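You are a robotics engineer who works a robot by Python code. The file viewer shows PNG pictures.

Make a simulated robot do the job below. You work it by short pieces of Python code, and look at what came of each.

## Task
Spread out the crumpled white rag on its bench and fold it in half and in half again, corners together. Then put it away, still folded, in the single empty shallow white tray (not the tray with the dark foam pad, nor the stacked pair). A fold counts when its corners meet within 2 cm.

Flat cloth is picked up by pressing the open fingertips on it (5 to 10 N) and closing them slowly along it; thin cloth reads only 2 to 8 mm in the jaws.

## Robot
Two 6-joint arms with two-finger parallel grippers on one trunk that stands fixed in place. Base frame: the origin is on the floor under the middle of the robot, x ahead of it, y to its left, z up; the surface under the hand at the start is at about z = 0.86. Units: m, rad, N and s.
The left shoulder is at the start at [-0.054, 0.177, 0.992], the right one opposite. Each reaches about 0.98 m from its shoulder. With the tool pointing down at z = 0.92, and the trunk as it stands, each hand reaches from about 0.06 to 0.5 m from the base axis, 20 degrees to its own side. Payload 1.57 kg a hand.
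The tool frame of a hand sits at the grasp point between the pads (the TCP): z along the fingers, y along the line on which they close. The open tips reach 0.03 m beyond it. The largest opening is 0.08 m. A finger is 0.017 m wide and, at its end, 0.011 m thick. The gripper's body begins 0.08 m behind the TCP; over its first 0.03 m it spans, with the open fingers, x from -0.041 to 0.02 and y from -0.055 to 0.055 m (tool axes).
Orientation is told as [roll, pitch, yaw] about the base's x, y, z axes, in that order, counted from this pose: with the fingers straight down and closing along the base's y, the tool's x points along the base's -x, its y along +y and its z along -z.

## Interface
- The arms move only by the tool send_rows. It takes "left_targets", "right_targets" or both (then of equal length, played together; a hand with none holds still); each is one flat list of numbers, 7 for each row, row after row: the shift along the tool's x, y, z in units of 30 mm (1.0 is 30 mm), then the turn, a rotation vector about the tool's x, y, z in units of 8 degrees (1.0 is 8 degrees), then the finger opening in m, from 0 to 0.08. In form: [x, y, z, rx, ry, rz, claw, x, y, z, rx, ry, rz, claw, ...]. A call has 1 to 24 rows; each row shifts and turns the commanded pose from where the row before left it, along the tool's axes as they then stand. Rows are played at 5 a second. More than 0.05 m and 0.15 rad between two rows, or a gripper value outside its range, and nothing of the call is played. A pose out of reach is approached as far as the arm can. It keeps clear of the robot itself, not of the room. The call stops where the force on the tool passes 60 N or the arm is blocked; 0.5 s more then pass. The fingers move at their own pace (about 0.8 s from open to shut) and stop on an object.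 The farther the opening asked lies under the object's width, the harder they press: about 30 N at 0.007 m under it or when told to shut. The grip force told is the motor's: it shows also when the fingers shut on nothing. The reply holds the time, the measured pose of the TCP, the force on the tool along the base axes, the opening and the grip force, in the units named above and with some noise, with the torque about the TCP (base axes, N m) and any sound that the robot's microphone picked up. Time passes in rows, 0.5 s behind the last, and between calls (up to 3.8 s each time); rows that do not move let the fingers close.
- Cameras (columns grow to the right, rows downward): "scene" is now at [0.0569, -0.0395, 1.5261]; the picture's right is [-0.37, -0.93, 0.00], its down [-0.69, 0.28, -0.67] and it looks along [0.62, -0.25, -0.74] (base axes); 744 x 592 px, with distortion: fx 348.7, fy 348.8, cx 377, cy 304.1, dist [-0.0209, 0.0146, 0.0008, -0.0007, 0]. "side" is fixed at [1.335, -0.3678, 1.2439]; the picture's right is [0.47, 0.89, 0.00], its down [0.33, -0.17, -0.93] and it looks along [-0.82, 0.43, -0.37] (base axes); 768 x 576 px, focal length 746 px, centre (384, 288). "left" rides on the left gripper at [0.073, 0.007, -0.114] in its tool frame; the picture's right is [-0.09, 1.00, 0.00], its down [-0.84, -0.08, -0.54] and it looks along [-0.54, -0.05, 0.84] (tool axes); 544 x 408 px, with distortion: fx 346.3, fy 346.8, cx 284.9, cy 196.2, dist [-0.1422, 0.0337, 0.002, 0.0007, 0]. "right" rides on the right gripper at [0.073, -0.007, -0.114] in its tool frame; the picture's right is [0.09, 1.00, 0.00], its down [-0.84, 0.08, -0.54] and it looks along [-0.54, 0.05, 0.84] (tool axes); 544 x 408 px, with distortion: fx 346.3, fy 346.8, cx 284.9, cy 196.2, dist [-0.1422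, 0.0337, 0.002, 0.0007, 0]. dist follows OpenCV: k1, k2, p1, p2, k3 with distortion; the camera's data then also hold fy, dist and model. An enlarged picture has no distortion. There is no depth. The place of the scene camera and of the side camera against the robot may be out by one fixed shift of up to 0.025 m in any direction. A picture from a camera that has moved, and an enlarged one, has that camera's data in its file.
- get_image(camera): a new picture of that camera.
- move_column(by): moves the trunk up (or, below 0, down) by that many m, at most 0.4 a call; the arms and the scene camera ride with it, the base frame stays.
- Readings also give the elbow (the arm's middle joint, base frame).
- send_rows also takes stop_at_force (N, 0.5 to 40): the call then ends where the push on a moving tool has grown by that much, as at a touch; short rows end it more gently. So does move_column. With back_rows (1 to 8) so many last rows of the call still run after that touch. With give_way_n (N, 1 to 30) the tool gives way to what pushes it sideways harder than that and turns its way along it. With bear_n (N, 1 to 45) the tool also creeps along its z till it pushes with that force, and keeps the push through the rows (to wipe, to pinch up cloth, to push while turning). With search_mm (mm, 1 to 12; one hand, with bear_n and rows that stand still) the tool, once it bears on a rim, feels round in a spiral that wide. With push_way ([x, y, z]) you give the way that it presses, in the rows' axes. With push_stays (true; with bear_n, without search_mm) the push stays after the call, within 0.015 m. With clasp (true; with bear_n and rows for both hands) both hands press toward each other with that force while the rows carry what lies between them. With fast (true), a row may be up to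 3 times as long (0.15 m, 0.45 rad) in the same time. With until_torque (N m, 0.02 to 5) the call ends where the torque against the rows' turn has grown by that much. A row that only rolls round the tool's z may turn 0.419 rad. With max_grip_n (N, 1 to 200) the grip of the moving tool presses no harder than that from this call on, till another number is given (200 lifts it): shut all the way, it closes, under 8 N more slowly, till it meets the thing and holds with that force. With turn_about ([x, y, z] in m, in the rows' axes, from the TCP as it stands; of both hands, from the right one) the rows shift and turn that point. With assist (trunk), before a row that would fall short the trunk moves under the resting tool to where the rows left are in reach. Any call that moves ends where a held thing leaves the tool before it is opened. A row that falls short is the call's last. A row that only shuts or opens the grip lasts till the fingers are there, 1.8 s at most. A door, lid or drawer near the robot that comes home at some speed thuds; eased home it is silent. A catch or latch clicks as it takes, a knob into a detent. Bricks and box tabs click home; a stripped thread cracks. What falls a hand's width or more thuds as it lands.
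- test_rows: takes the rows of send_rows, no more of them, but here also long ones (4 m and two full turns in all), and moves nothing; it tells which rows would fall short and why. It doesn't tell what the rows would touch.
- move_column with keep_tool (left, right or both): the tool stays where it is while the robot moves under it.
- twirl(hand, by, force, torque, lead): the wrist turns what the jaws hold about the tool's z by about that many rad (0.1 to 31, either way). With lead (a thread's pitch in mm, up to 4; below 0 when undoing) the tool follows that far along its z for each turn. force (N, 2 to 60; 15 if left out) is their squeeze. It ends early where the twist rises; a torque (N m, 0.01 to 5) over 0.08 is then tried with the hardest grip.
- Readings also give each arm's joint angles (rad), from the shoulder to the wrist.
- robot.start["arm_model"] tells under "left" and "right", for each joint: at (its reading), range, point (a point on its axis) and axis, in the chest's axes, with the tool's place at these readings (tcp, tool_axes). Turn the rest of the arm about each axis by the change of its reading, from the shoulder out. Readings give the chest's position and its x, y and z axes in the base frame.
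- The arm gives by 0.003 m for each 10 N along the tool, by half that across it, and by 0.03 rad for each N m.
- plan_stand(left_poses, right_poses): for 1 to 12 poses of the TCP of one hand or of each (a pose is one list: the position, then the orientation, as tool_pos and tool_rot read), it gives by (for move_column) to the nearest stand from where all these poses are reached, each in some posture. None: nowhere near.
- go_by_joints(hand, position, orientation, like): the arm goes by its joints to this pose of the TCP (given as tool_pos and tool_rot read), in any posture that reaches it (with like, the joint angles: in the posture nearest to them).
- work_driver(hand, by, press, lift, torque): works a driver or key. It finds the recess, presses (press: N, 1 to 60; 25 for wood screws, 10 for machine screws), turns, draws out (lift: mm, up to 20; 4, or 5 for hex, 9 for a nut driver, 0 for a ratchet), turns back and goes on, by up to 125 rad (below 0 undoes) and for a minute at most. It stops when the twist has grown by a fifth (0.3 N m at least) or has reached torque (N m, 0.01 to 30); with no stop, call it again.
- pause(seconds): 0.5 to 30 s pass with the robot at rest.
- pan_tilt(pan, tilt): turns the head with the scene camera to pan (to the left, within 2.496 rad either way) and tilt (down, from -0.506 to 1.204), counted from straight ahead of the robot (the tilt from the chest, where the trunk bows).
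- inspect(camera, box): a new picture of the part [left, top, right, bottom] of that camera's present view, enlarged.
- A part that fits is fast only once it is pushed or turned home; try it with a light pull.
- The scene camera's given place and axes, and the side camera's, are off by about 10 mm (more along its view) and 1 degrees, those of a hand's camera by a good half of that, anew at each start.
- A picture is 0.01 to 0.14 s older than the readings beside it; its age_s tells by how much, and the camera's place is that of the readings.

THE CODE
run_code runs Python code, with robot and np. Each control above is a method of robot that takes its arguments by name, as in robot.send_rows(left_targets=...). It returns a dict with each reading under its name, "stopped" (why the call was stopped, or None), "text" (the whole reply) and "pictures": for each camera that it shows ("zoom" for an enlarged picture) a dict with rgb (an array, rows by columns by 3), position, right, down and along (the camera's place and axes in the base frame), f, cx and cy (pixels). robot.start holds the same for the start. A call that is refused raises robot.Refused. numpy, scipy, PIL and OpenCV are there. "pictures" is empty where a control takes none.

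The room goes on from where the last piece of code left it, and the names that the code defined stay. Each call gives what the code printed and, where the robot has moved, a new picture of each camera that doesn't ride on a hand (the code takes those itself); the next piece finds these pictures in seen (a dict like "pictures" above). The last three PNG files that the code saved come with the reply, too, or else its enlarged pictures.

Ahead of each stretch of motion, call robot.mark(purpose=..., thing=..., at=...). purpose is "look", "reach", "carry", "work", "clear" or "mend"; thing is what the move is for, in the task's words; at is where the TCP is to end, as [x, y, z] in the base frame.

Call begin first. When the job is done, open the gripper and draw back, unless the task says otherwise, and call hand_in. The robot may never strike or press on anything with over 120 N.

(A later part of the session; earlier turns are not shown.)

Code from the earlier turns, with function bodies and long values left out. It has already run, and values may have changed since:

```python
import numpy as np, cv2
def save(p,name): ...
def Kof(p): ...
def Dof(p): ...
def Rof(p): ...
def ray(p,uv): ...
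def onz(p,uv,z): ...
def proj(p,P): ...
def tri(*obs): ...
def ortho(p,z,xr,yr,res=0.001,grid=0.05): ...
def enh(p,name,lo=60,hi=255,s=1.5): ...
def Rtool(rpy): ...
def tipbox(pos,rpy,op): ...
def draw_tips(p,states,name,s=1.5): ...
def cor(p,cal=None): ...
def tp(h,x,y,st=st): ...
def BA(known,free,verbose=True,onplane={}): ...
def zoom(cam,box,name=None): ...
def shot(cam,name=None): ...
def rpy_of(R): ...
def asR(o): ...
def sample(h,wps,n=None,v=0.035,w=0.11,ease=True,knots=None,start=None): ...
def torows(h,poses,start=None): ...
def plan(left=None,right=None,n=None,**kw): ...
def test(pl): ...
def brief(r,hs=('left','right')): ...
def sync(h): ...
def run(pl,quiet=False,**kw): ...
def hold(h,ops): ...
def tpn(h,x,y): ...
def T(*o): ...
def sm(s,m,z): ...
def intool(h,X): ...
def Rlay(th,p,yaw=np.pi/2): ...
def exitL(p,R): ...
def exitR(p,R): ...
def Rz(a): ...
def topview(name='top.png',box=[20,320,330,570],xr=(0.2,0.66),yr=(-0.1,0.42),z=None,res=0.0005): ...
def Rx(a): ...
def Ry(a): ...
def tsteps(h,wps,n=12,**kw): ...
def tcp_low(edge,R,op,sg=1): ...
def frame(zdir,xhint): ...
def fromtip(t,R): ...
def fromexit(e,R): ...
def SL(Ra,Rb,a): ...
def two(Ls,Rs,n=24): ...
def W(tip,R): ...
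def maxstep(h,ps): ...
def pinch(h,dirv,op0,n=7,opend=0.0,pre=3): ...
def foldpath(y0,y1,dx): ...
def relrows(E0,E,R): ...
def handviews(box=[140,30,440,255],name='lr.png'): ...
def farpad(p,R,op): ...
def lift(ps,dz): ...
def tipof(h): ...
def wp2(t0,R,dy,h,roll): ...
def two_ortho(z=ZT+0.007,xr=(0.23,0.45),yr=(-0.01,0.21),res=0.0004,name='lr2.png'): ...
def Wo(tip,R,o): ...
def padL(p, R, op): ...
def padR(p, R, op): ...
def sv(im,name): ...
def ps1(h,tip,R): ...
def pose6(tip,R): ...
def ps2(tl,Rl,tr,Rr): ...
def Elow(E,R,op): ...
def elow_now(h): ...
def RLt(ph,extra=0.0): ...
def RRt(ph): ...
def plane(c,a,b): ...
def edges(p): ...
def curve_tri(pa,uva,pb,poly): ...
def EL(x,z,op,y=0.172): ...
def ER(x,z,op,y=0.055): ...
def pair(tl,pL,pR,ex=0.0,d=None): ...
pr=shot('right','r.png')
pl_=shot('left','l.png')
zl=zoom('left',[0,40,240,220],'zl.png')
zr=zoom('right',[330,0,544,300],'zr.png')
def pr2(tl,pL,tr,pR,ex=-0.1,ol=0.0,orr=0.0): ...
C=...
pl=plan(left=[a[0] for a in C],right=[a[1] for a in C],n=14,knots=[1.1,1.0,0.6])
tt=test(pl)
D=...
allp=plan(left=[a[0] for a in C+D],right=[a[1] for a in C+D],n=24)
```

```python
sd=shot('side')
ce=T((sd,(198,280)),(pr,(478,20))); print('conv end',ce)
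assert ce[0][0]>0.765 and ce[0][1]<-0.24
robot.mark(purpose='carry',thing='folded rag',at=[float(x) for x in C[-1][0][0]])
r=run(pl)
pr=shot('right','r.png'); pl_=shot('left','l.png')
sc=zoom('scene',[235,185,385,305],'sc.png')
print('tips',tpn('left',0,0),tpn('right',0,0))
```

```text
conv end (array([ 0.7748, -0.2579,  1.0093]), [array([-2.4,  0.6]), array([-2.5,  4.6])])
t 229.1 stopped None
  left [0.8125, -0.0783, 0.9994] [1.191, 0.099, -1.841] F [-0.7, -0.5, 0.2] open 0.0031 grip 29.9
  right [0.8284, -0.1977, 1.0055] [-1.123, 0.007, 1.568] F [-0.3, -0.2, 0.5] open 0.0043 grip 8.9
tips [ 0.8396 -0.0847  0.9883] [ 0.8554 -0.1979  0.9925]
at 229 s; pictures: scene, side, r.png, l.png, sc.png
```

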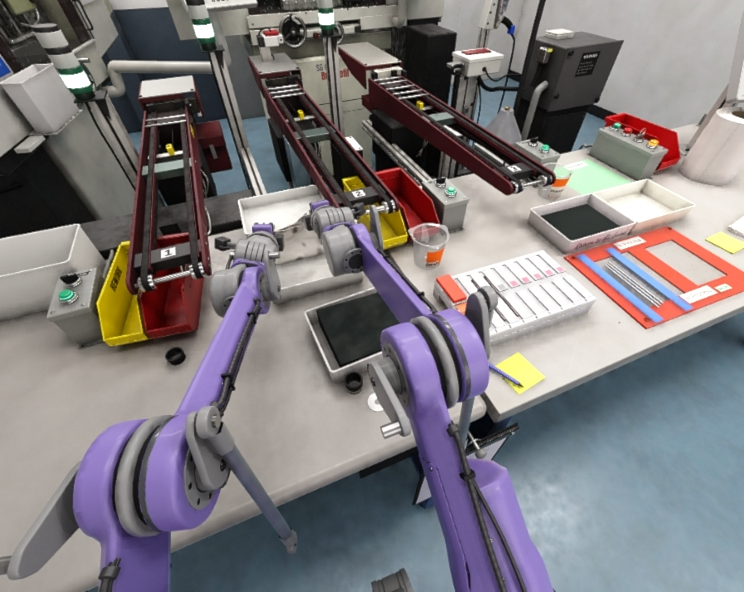

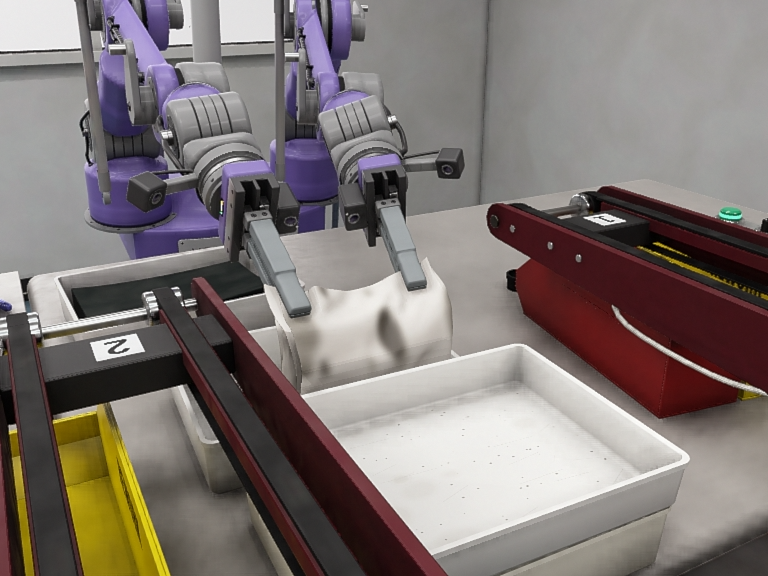

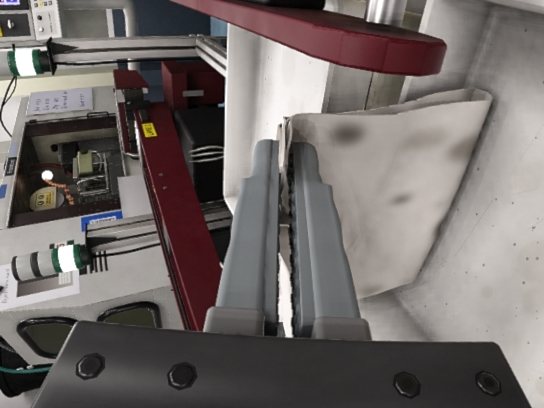

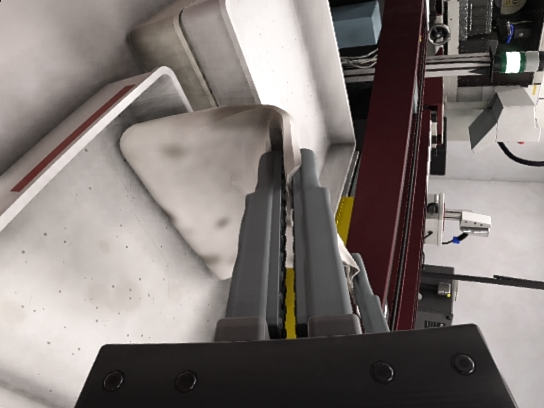

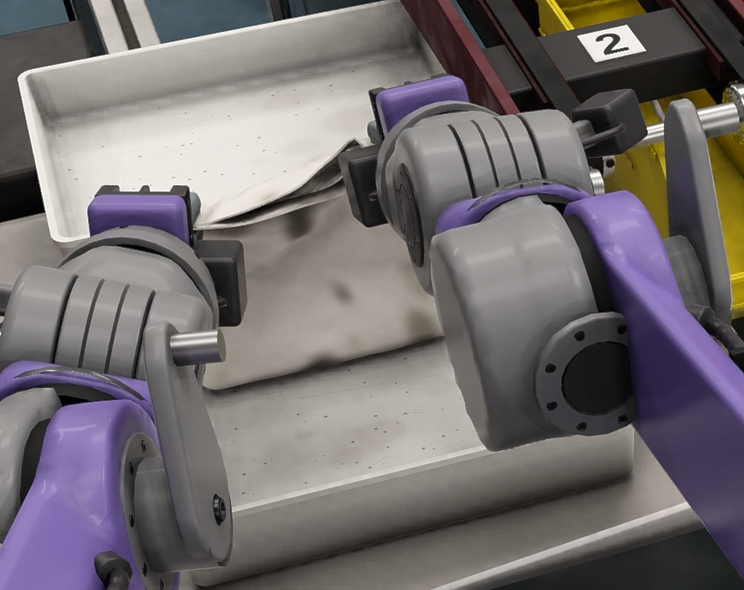

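```python
print('BR',T((pr,(492,97)),(pl_,(222,281))))
print('BL',T((pl_,(121,145)),(pr,(412,281))), T((pl_,(121,145)),(sc,(212,390))))
for z in (0.865,0.87): print(z,[np.round(onz(cor(sc),uv,z),4) for uv in [(212,390),(300,372),(440,338)]])
zl=zoom('left',[60,60,280,300],'zl.png'); zr=zoom('right',[330,60,544,310],'zr.png')
```

```text
BR (array([ 0.8374, -0.2304,  0.8778]), [array([-1. , -0.2]), array([-0.4,  0.4])])
BL (array([ 0.8474, -0.0758,  0.8685]), [array([-0.8,  0.6]), array([-0.8, -0.3])]) (array([ 0.8473, -0.0748,  0.8664]), [array([-3.9, -0.4]), array([ 1.6, -4.1])])
0.865 [array([ 0.8458, -0.0732,  0.865 ]), array([ 0.8415, -0.1234,  0.865 ]), array([ 0.8391, -0.2067,  0.865 ])]
0.87 [array([ 0.8397, -0.0731,  0.87  ]), array([ 0.8354, -0.1229,  0.87  ]), array([ 0.8331, -0.2055,  0.87  ])]
at 229 s; pictures: zl.png, zr.png
```

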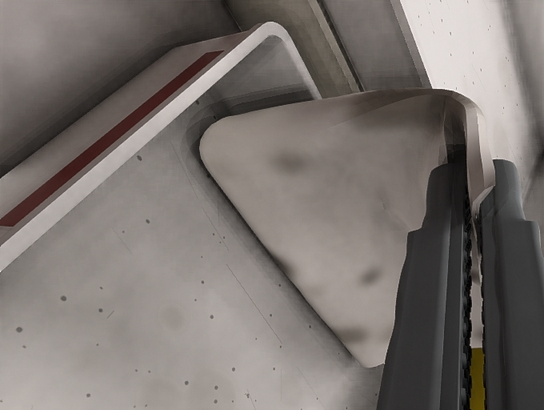

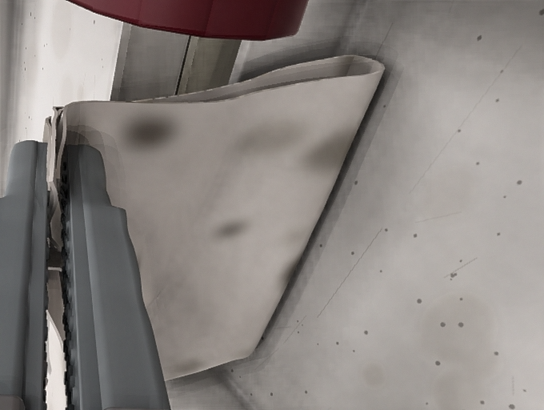

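```python
D=[pr2((0.830,-0.085,0.992),1.17,(0.847,-0.199,0.991),1.1),
   pr2((0.817,-0.085,0.980),1.1,(0.831,-0.200,0.978),1.03),
   pr2((0.791,-0.085,0.958),0.98,(0.798,-0.201,0.954),0.88),
   pr2((0.762,-0.085,0.928),0.83,(0.765,-0.201,0.921),0.7)]
pl=plan(left=[a[0] for a in D],right=[a[1] for a in D],n=18,knots=[3.5,3.,4.5,6.])
print(maxstep('left',pl['left']),maxstep('right',pl['right'])); tt=test(pl); print(tt)
assert 'every row is in reach' in str(tt)
robot.mark(purpose='carry',thing='folded rag',at=[float(x) for x in D[-1][0][0]])
r=run(pl)
pr=shot('right','r.png'); pl_=shot('left','l.png')
sz=zoom('side',[180,230,480,455],'sz.png')
print('tips',tpn('left',0,0),tpn('right',0,0))
```

```text
(0.007, 0.028) (0.009, 0.035)
every row is in reach
t 233.2 stopped None
  left [0.7411, -0.0786, 0.9467] [0.822, 0.036, -1.865] F [0.2, 0.2, -1.1] open 0.0031 grip 30.4
  right [0.7434, -0.2, 0.9444] [-0.699, 0.004, 1.572] F [0.1, 0.4, 0.5] open 0.0043 grip 9.1
tips [ 0.7623 -0.0843  0.9263] [ 0.7627 -0.2001  0.9214]
at 233 s; pictures: scene, side, r.png, l.png, sz.png
```

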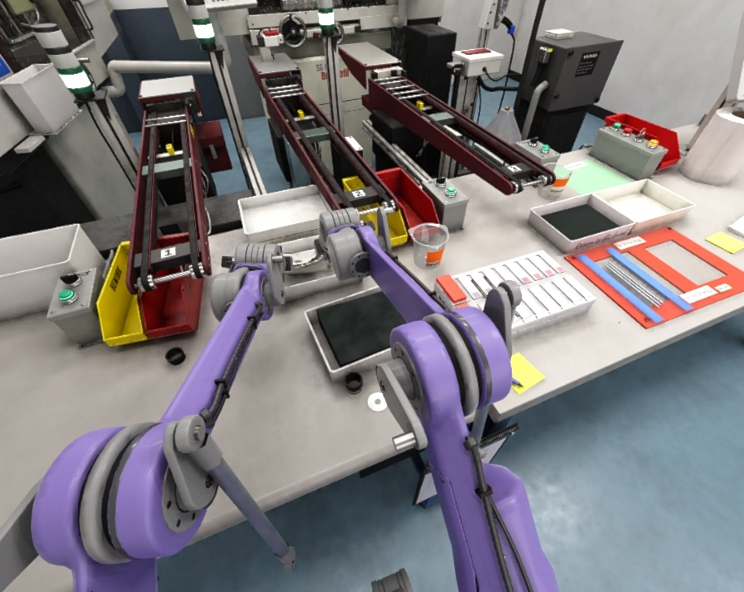

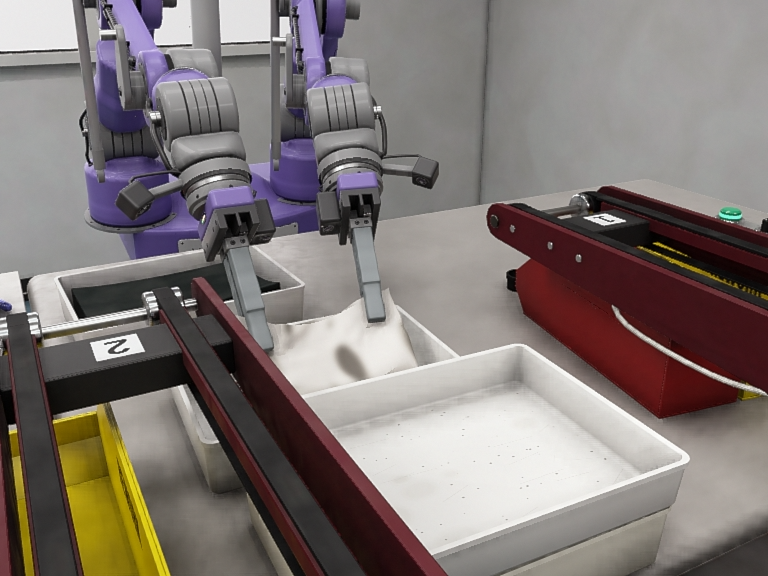

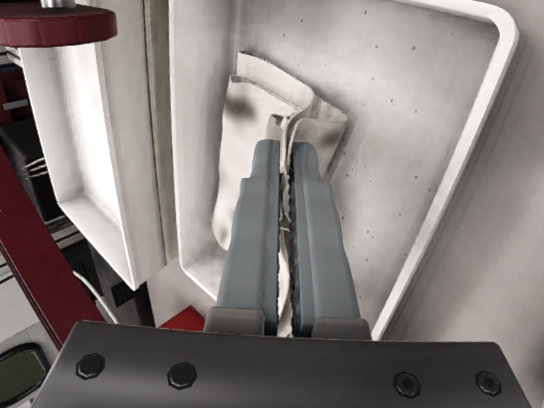

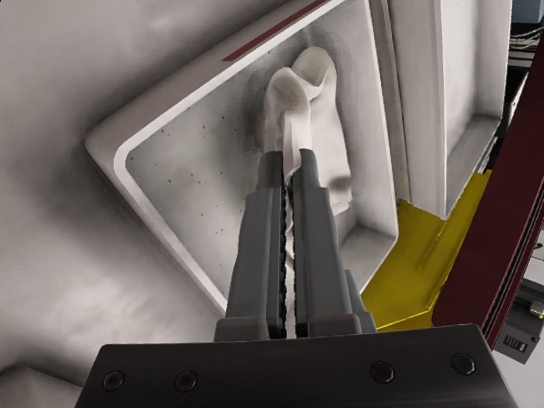

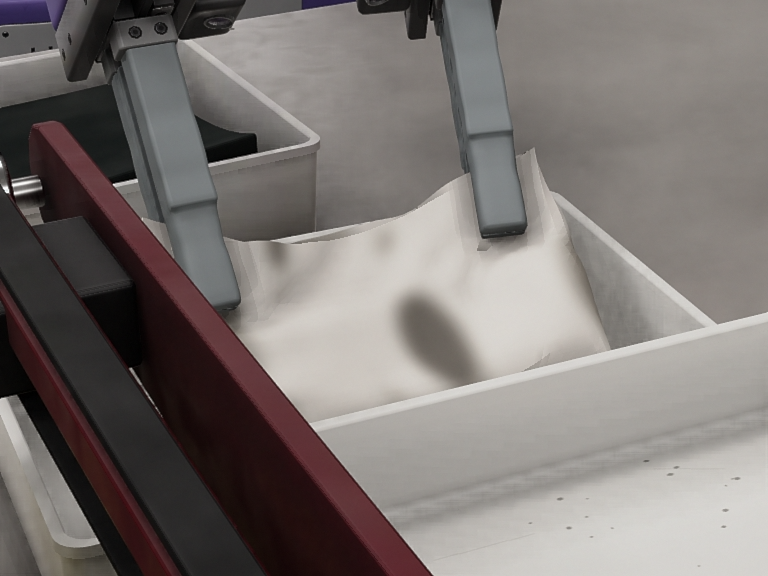

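```python
zr=zoom('right',[150,20,400,290],'zr.png')
zl=zoom('left',[220,0,420,240],'zl.png')
sc=zoom('scene',[245,215,365,310],'sc.png')
for nm,uv in [('BR low',(239,52)),('BR top',(230,78)),('BL',(222,250))]:
    print(nm,np.round(onz(pr,uv,0.867),4),np.round(onz(pr,uv,0.875),4))
print('BL',T((pr,(222,248)),(pl_,(315,47))))
print('BR top',T((pr,(230,78)),(pl_,(349,205))))
```

```text
BR low [ 0.8553 -0.2296  0.867 ] [ 0.8469 -0.2317  0.875 ]
BR top [ 0.8636 -0.2099  0.867 ] [ 0.8548 -0.2129  0.875 ]
BL [ 0.8719 -0.0415  0.867 ] [ 0.8627 -0.0524  0.875 ]
BL (array([ 0.8478, -0.0684,  0.8852]), [array([1.2, 0. ]), array([ 1.6, -0.4])])
BR top (array([ 0.8399, -0.216 ,  0.8837]), [array([5. , 0.4]), array([ 3.4, -0.8])])
at 233 s; pictures: zr.png, zl.png, sc.png
```

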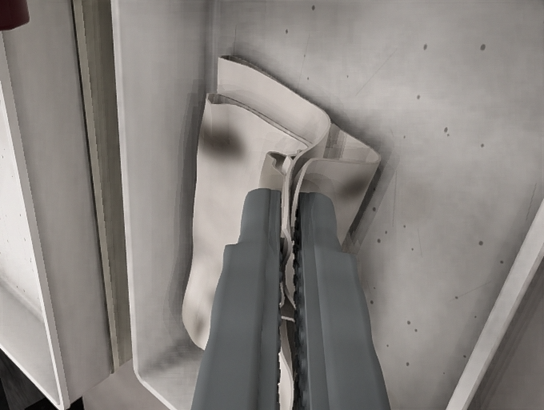

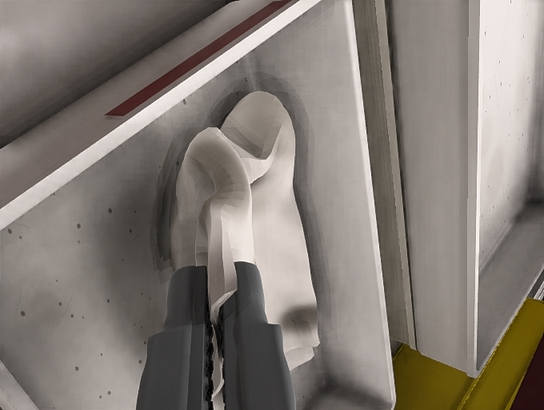

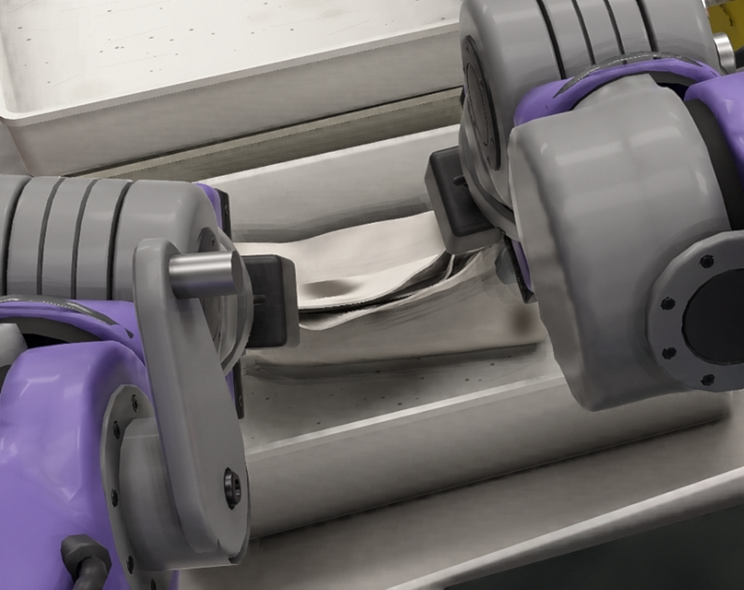

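```python
RLa=RLt(0.75,-0.1); RRa=RRt(0.64)
tLa=np.array([0.733,-0.086,0.925]); tRa=np.array([0.754,-0.201,0.917])
p1=plan(left=[Wo(tLa,RLa,0.0)],right=[Wo(tRa,RRa,0.0)],n=6)
Ls=p1['left']+[Wo(tLa,RLa,0.010),Wo(tLa,RLa,0.018),Wo(tLa,RLa,0.018)]
for a in (0.005,0.013,0.023,0.033,0.041,0.045):
    Ls.append(Wo(tLa-a*RLa[:,2]+np.array([0,0,0.1*a]),RLa,0.018))
Rs=p1['right']+[p1['right'][-1]]*(len(Ls)-6)
pl={'left':Ls,'right':Rs}
print(maxstep('left',Ls),maxstep('right',Rs)); tt=test(pl); print(tt)
assert 'every row is in reach' in str(tt)
robot.mark(purpose='carry',thing='folded rag',at=[float(x) for x in Ls[5][0]])
r=run(pl)
pr=shot('right','r.png'); pl_=shot('left','l.png')
sz=zoom('side',[180,230,480,455],'sz.png')
print('tips',tpn('left',0,0),tpn('right',0,0))
```

```text
(0.011, 0.018) (0.002, 0.014)
every row is in reach
t 237.0 stopped None
  left [0.6835, -0.072, 0.9817] [0.744, 0.022, -1.867] F [-0.4, -0.1, 0.3] open 0.0179 grip 0.0
  right [0.7351, -0.2008, 0.9425] [-0.641, 0.004, 1.569] F [-0.4, 0.5, 0.5] open 0.0043 grip 9.0
tips [ 0.7031 -0.0775  0.9596] [ 0.753  -0.2009  0.9185]
at 237 s; pictures: scene, side, r.png, l.png, sz.png
```

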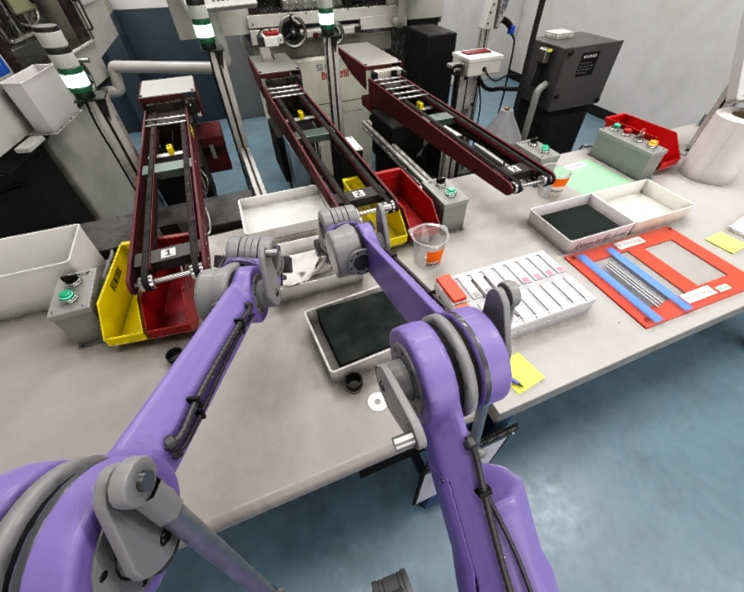

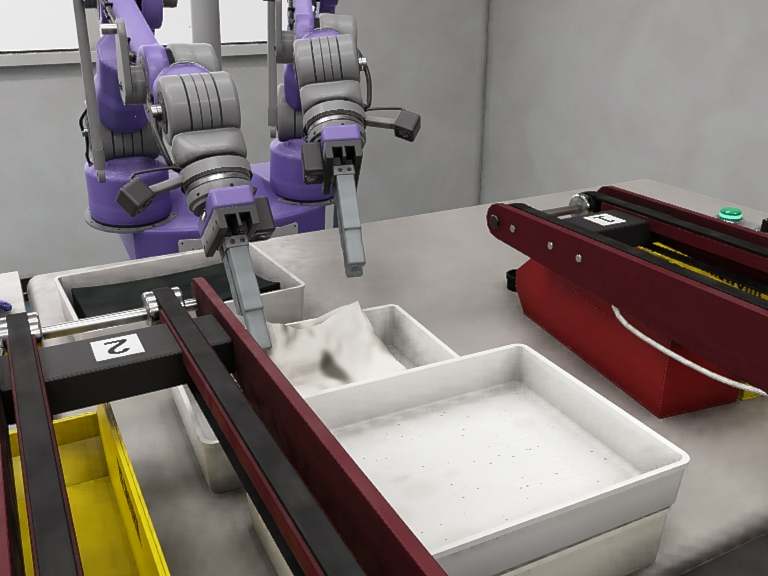

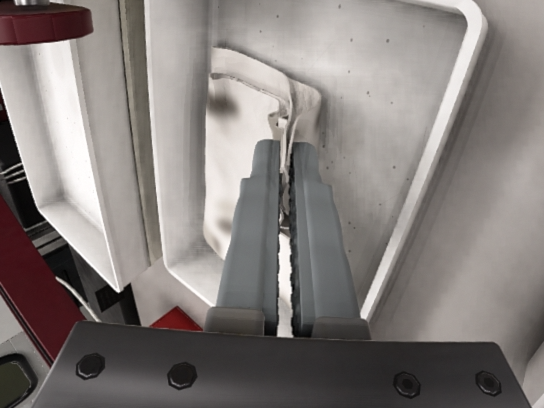

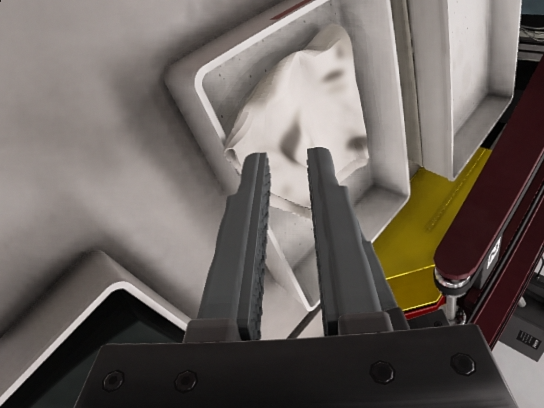

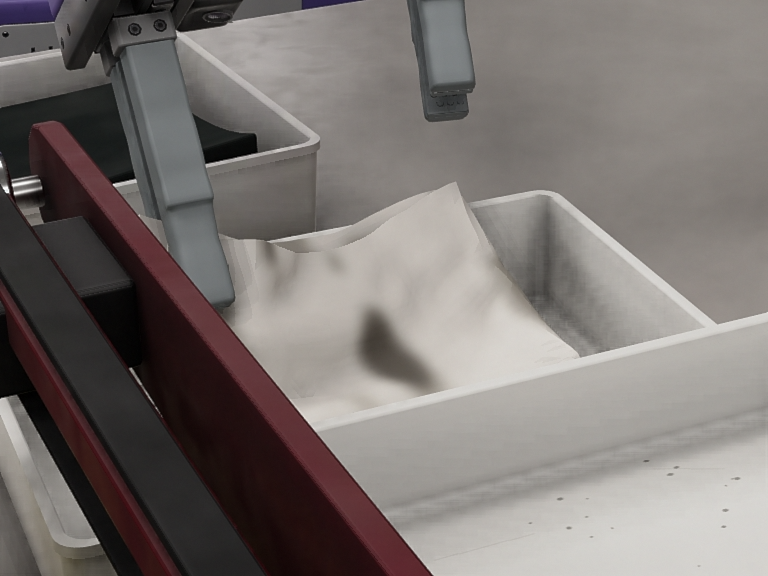

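```python
zl=zoom('left',[190,0,430,240],'zl.png')
zr=zoom('right',[150,20,400,290],'zr.png')
sd=shot('side')
print('near loop end',T((sd,(358,302)),(pl_,(226,152))))
print('BL',T((pr,(212,245)),(pl_,(335,25))))
print('BR top',T((pr,(211,76)),(pl_,(368,163))))
for z in (0.866,0.872): print([np.round(onz(pr,uv,z),4) for uv in [(213,48),(210,76),(206,160),(204,225)]])
for ph in (0.8,0.9,1.0,1.1):
    R=RLt(ph,-0.1)
    ps=plan(left=[Wo(np.array([0.77,-0.105,0.955]),R,0.0),Wo(np.array([0.815,-0.122,0.91]),R,0.0),Wo(np.array([0.815,-0.122,0.878]),R,0.0),Wo(np.array([0.838,-0.122,0.876]),R,0.0)],n=24)
    print(ph,str(test(ps))[:300])
```

```text
near loop end (array([ 0.6925, -0.0735,  0.9212]), [array([-0.9, -0.2]), array([-0.2, -1.6])])
BL (array([ 0.841 , -0.0715,  0.8829]), [array([ 2.1, -0. ]), array([ 2.2, -0.7])])
BR top (array([ 0.8375, -0.2161,  0.8852]), [array([2.5, 0.1]), array([ 1.5, -0.3])])
[array([ 0.859 , -0.2297,  0.866 ]), array([ 0.8621, -0.2095,  0.866 ]), array([ 0.868 , -0.1391,  0.866 ]), array([ 0.8738, -0.0683,  0.866 ])]
[array([ 0.8526, -0.2312,  0.872 ]), array([ 0.8555, -0.2117,  0.872 ]), array([ 0.8613, -0.1437,  0.872 ]), array([ 0.8669, -0.0753,  0.872 ])]
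0.8 left hand would fall short: row 24 (row 24: the arm is stretched; short by 0.005 m and 0.0 rad; the last pose is in reach with the trunk moved by 0.05 m; with assist the robot looks for a place from which the rows are in reach)
0.9 every row is in reach
1.0 every row is in reach
1.1 every row is in reach
at 237 s; pictures: scene, side, zl.png, zr.png
```

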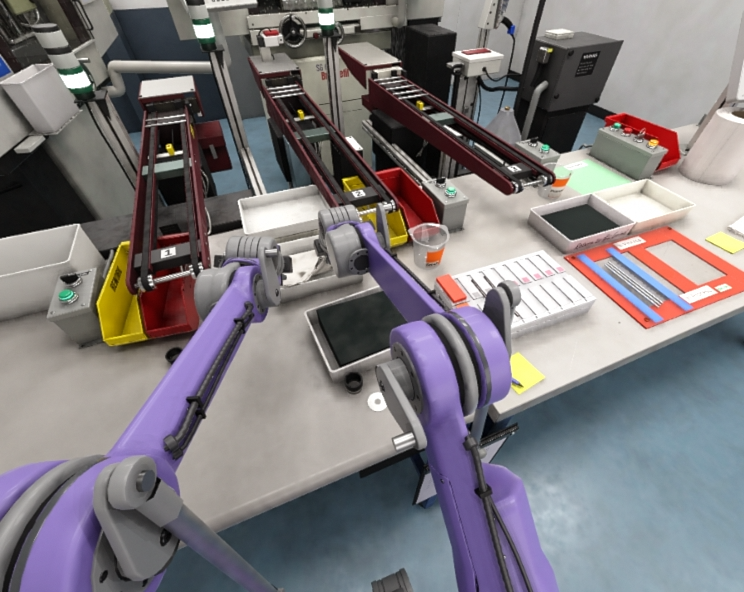

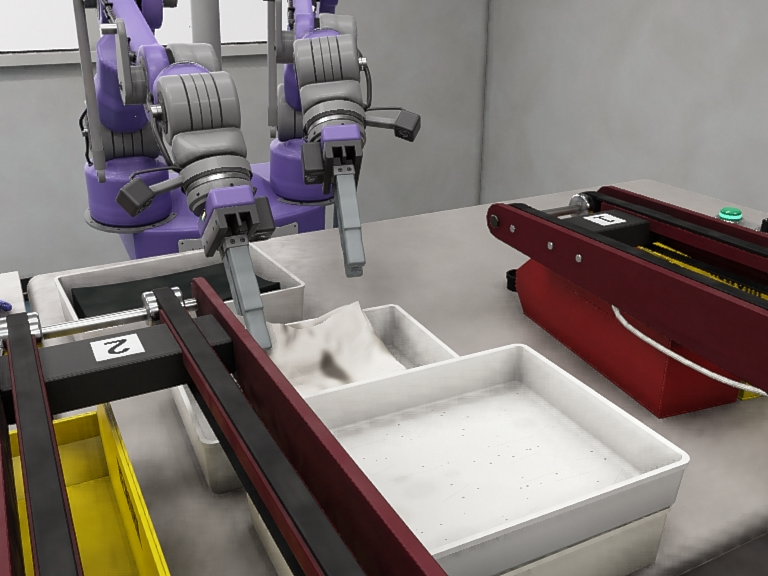

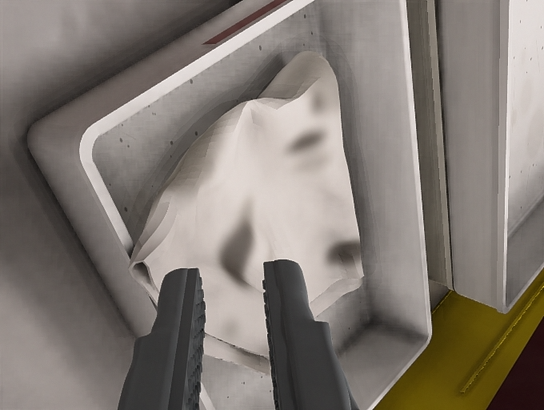

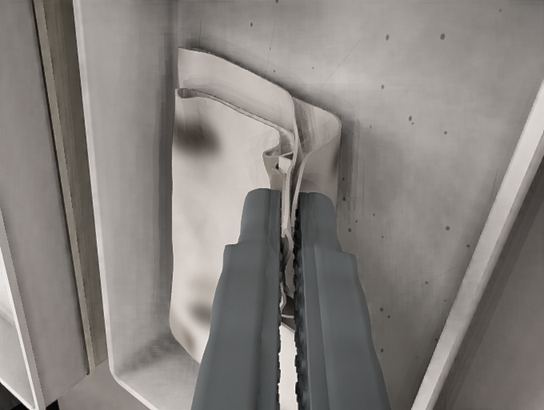

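```python
RRb=RRt(0.58); tRb=np.array([0.733,-0.201,0.909])
p1=plan(right=[Wo(tRb,RRb,0.0)],n=5)
Rs=p1['right']+[Wo(tRb,RRb,0.009),Wo(tRb,RRb,0.016),Wo(tRb,RRb,0.016)]
for a in (0.005,0.012,0.021,0.030,0.038,0.043):
    Rs.append(Wo(tRb-a*RRb[:,2],RRb,0.016))
Ls=plan(left=[Wo(np.array([0.665,-0.015,0.985]),RLt(0.75,-0.1),0.018)],n=len(Rs))['left']
pl={'left':Ls,'right':Rs}
print(maxstep('left',Ls),maxstep('right',Rs)); tt=test(pl); print(tt)
assert 'every row is in reach' in str(tt)
robot.mark(purpose='carry',thing='folded rag',at=[float(x) for x in Rs[4][0]])
r=run(pl)
pr=shot('right','r.png'); pl_=shot('left','l.png')
sz=zoom('side',[180,230,480,455],'sz.png')
print('tips',tpn('left',0,0),tpn('right',0,0))
```

```text
(0.006, 0.0) (0.009, 0.018)
every row is in reach
t 240.2 stopped None
  left [0.644, -0.0093, 1.0055] [0.744, 0.022, -1.867] F [-0.6, 0.7, 0.6] open 0.0179 grip 0.0
  right [0.691, -0.1991, 0.9727] [-0.586, 0.005, 1.57] F [0.4, 0.5, 0.2] open 0.0158 grip 0.0
tips [ 0.6636 -0.0148  0.9834] [ 0.7076 -0.1992  0.9477]
at 240 s; pictures: scene, side, r.png, l.png, sz.png
```

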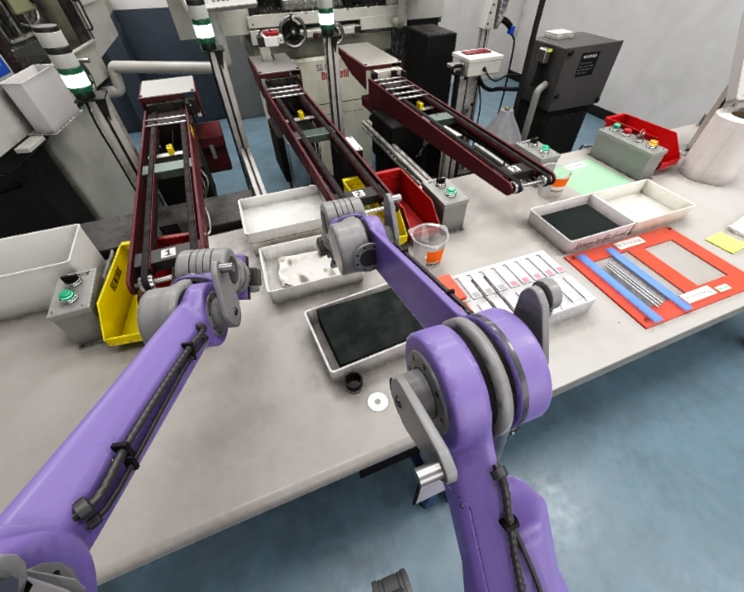

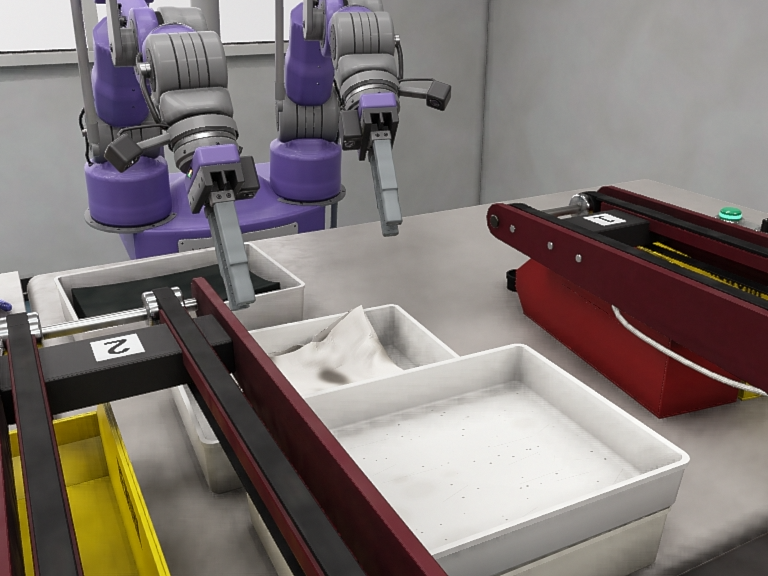

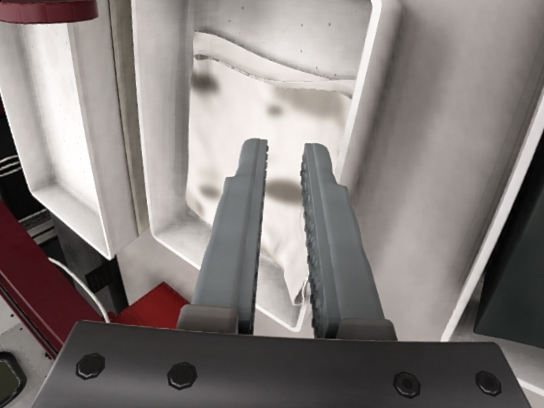

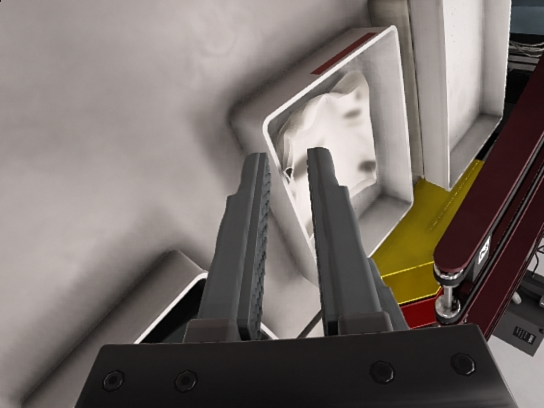

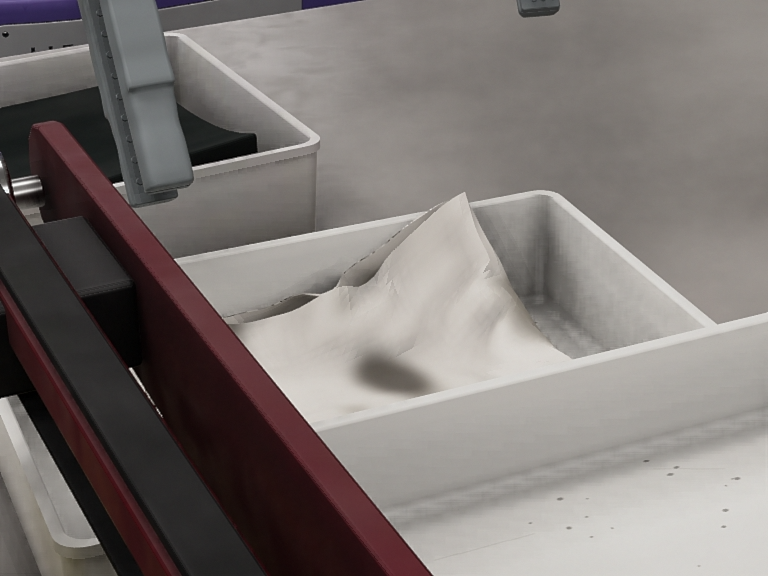

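```python
zr=zoom('right',[170,10,390,175],'zr.png')
sc=zoom('scene',[250,225,370,310],'sc.png')
zl=zoom('left',[250,40,420,260],'zl.png')
sd=shot('side')
print('near loop end',T((sd,(361,305)),(pl_,(286,172))))
print('BL',T((pr,(192,212)),(pl_,(358,70))))
print('BR top',T((pr,(193,56)),(pl_,(375,180))))
for ph in (0.5,0.55,0.6,0.7):
    R=RRt(ph)
    ps=plan(right=[Wo(np.array([0.76,-0.17,0.945]),R,0.0),Wo(np.array([0.80,-0.135,0.90]),R,0.0),Wo(np.array([0.80,-0.135,0.875]),R,0.0),Wo(np.array([0.83,-0.135,0.873]),R,0.0)],n=24)
    print(ph,str(test(ps))[:300])
```

```text
near loop end (array([ 0.698 , -0.0729,  0.9199]), [array([-1. , -0.3]), array([-0.2, -1.4])])
BL (array([ 0.8423, -0.0726,  0.8847]), [array([ 1.5, -0.1]), array([ 1.5, -0.4])])
BR top (array([ 0.834 , -0.2195,  0.8831]), [array([3.4, 0. ]), array([ 2. , -0.4])])
0.5 right hand would fall short: row 23, 24 (row 23: the arm is stretched; short by 0.011 m and 0.0 rad; the last pose is in reach with the trunk moved by 0.05 m; with assist the robot looks for a place from which the rows are in reach)
0.55 right hand would fall short: row 24 (row 24: the arm is stretched; short by 0.004 m and 0.0 rad; the last pose is in reach with the trunk moved by 0.05 m; with assist the robot looks for a place from which the rows are in reach)
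0.6 every row is in reach
0.7 every row is in reach
at 240 s; pictures: scene, side, zr.png, sc.png, zl.png
```

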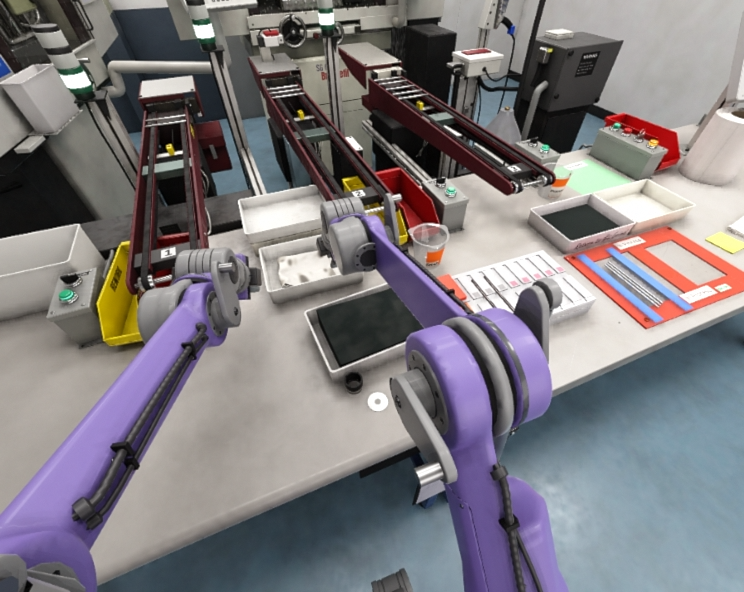

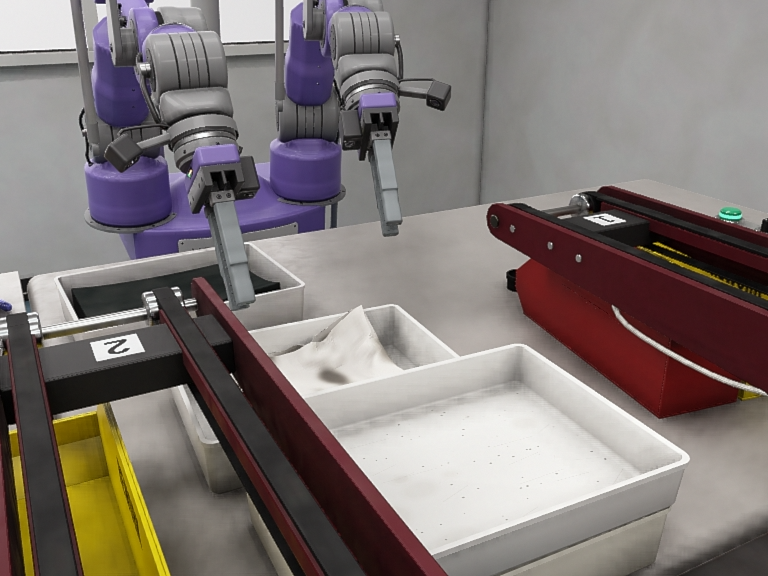

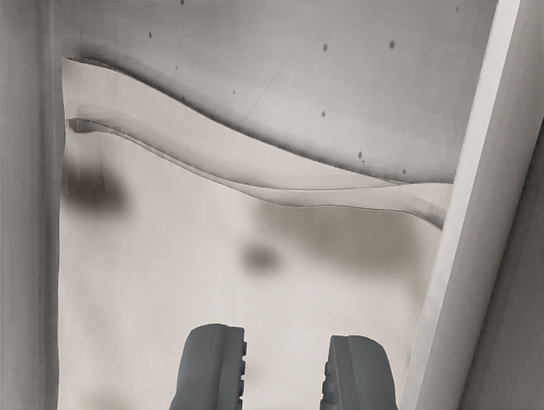

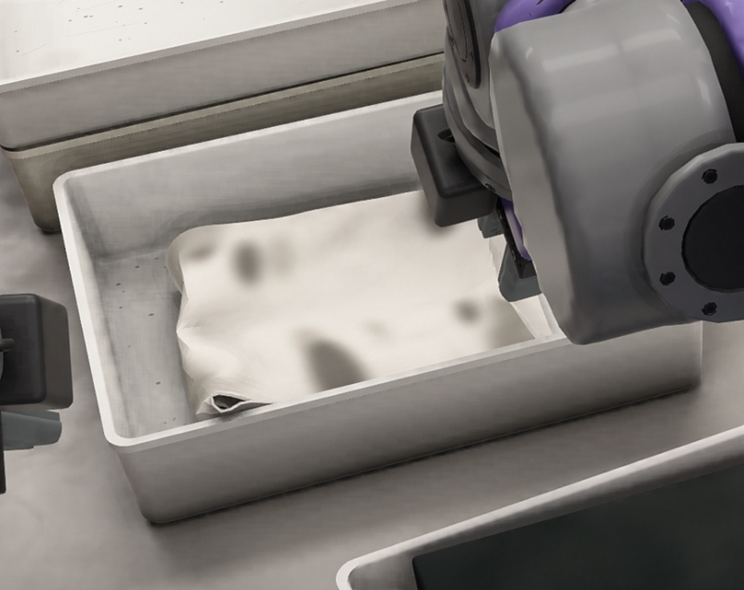

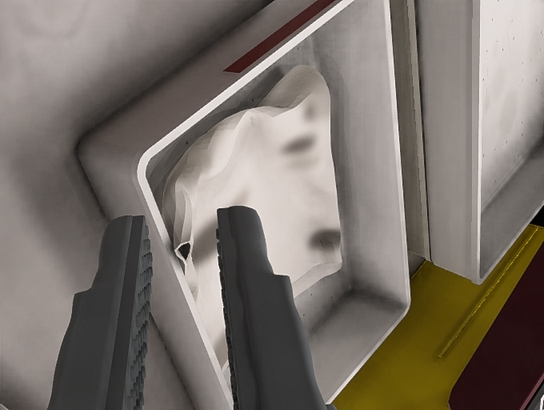

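```python
RP=RRt(0.62)
pl=plan(right=[Wo(np.array([0.745,-0.178,0.945]),RP,0.006),Wo(np.array([0.790,-0.146,0.912]),RP,0.002),Wo(np.array([0.801,-0.140,0.889]),RP,0.002)],n=10)
print(maxstep('right',pl['right']))
robot.mark(purpose='reach',thing='folded rag',at=[float(x) for x in pl['right'][-1][0]])
r=run(pl)
pr=shot('right','r.png')
zr=zoom('right',[300,0,544,183],'zr.png')
print('tips',tpn('right',0,0))
```

```text
(0.017, 0.015)
t 242.6 stopped None
  right [0.7819, -0.1388, 0.9143] [-0.623, 0.004, 1.569] F [-0.3, -0.9, -1.0] open 0.0017 grip 0.1
tips [ 0.7994 -0.1389  0.8899]
at 243 s; pictures: scene, side, r.png, zr.png
```

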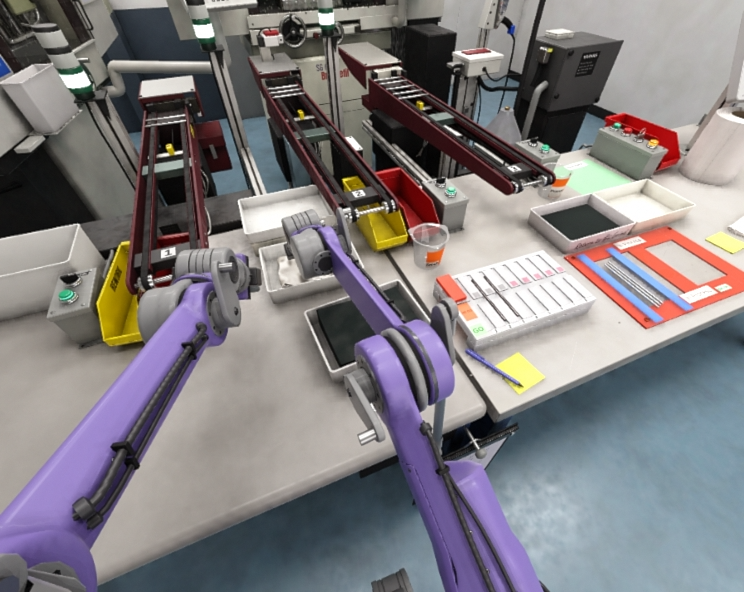

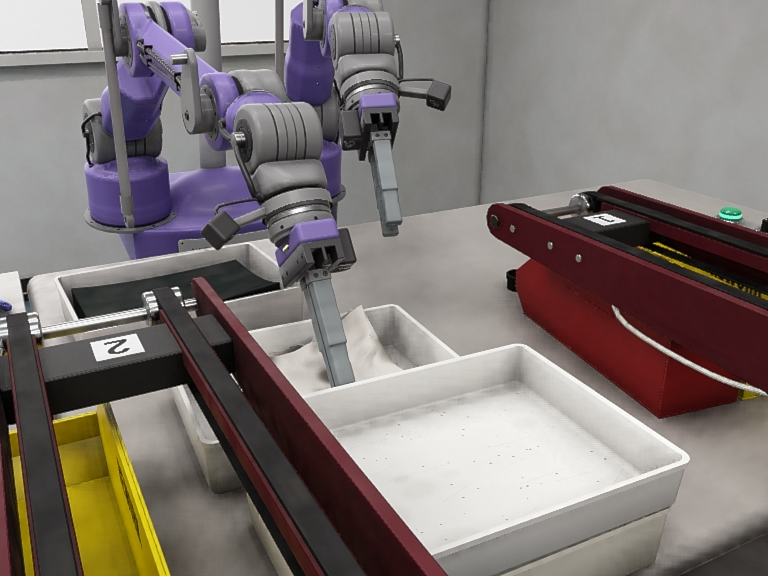

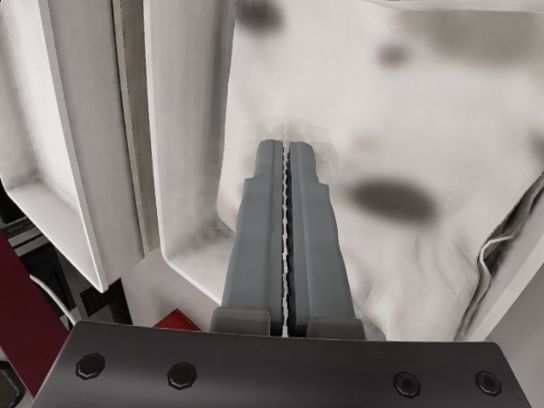

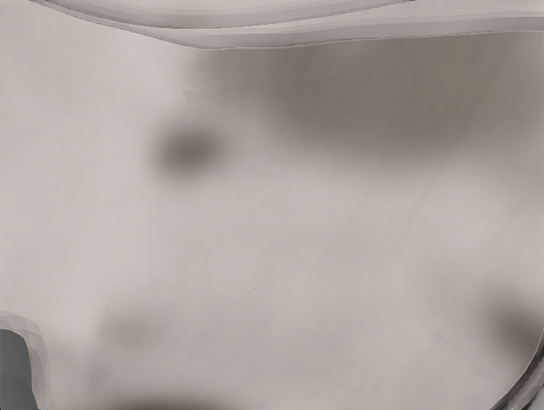

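```python
t0=tipof('right').copy(); pw=list(RP.T@np.array([0,0,-1.0]))
tA=t0+np.array([0,0,-0.005]); tB=tA+np.array([0.026,-0.002,0])
ps=[(fromtip(t0+(tA-t0)*a,RP),RP,0.002) for a in (0.6,1,1,1,1,1,1)]
for a in (1-np.cos(np.linspace(0,np.pi,10)[1:]))/2: ps.append((fromtip(tA+(tB-tA)*a,RP),RP,0.002))
robot.mark(purpose='work',thing='folded rag',at=[float(x) for x in ps[-1][0]])
r=run({'right':ps},bear_n=3,push_way=pw)
sync('right'); print('tip',tipof('right'))
pr=shot('right','r.png'); zl=zoom('left',[250,40,420,260],'zl.png')
sz=zoom('side',[220,270,470,410],'sz.png')
```

```text
t 246.0 stopped None
  right [0.8076, -0.1408, 0.8984] [-0.623, 0.004, 1.569] F [-1.3, -0.2, 2.9] open 0.0013 grip 0.1
tip [ 0.8251 -0.1409  0.874 ]
at 246 s; pictures: scene, side, r.png, zl.png, sz.png
```

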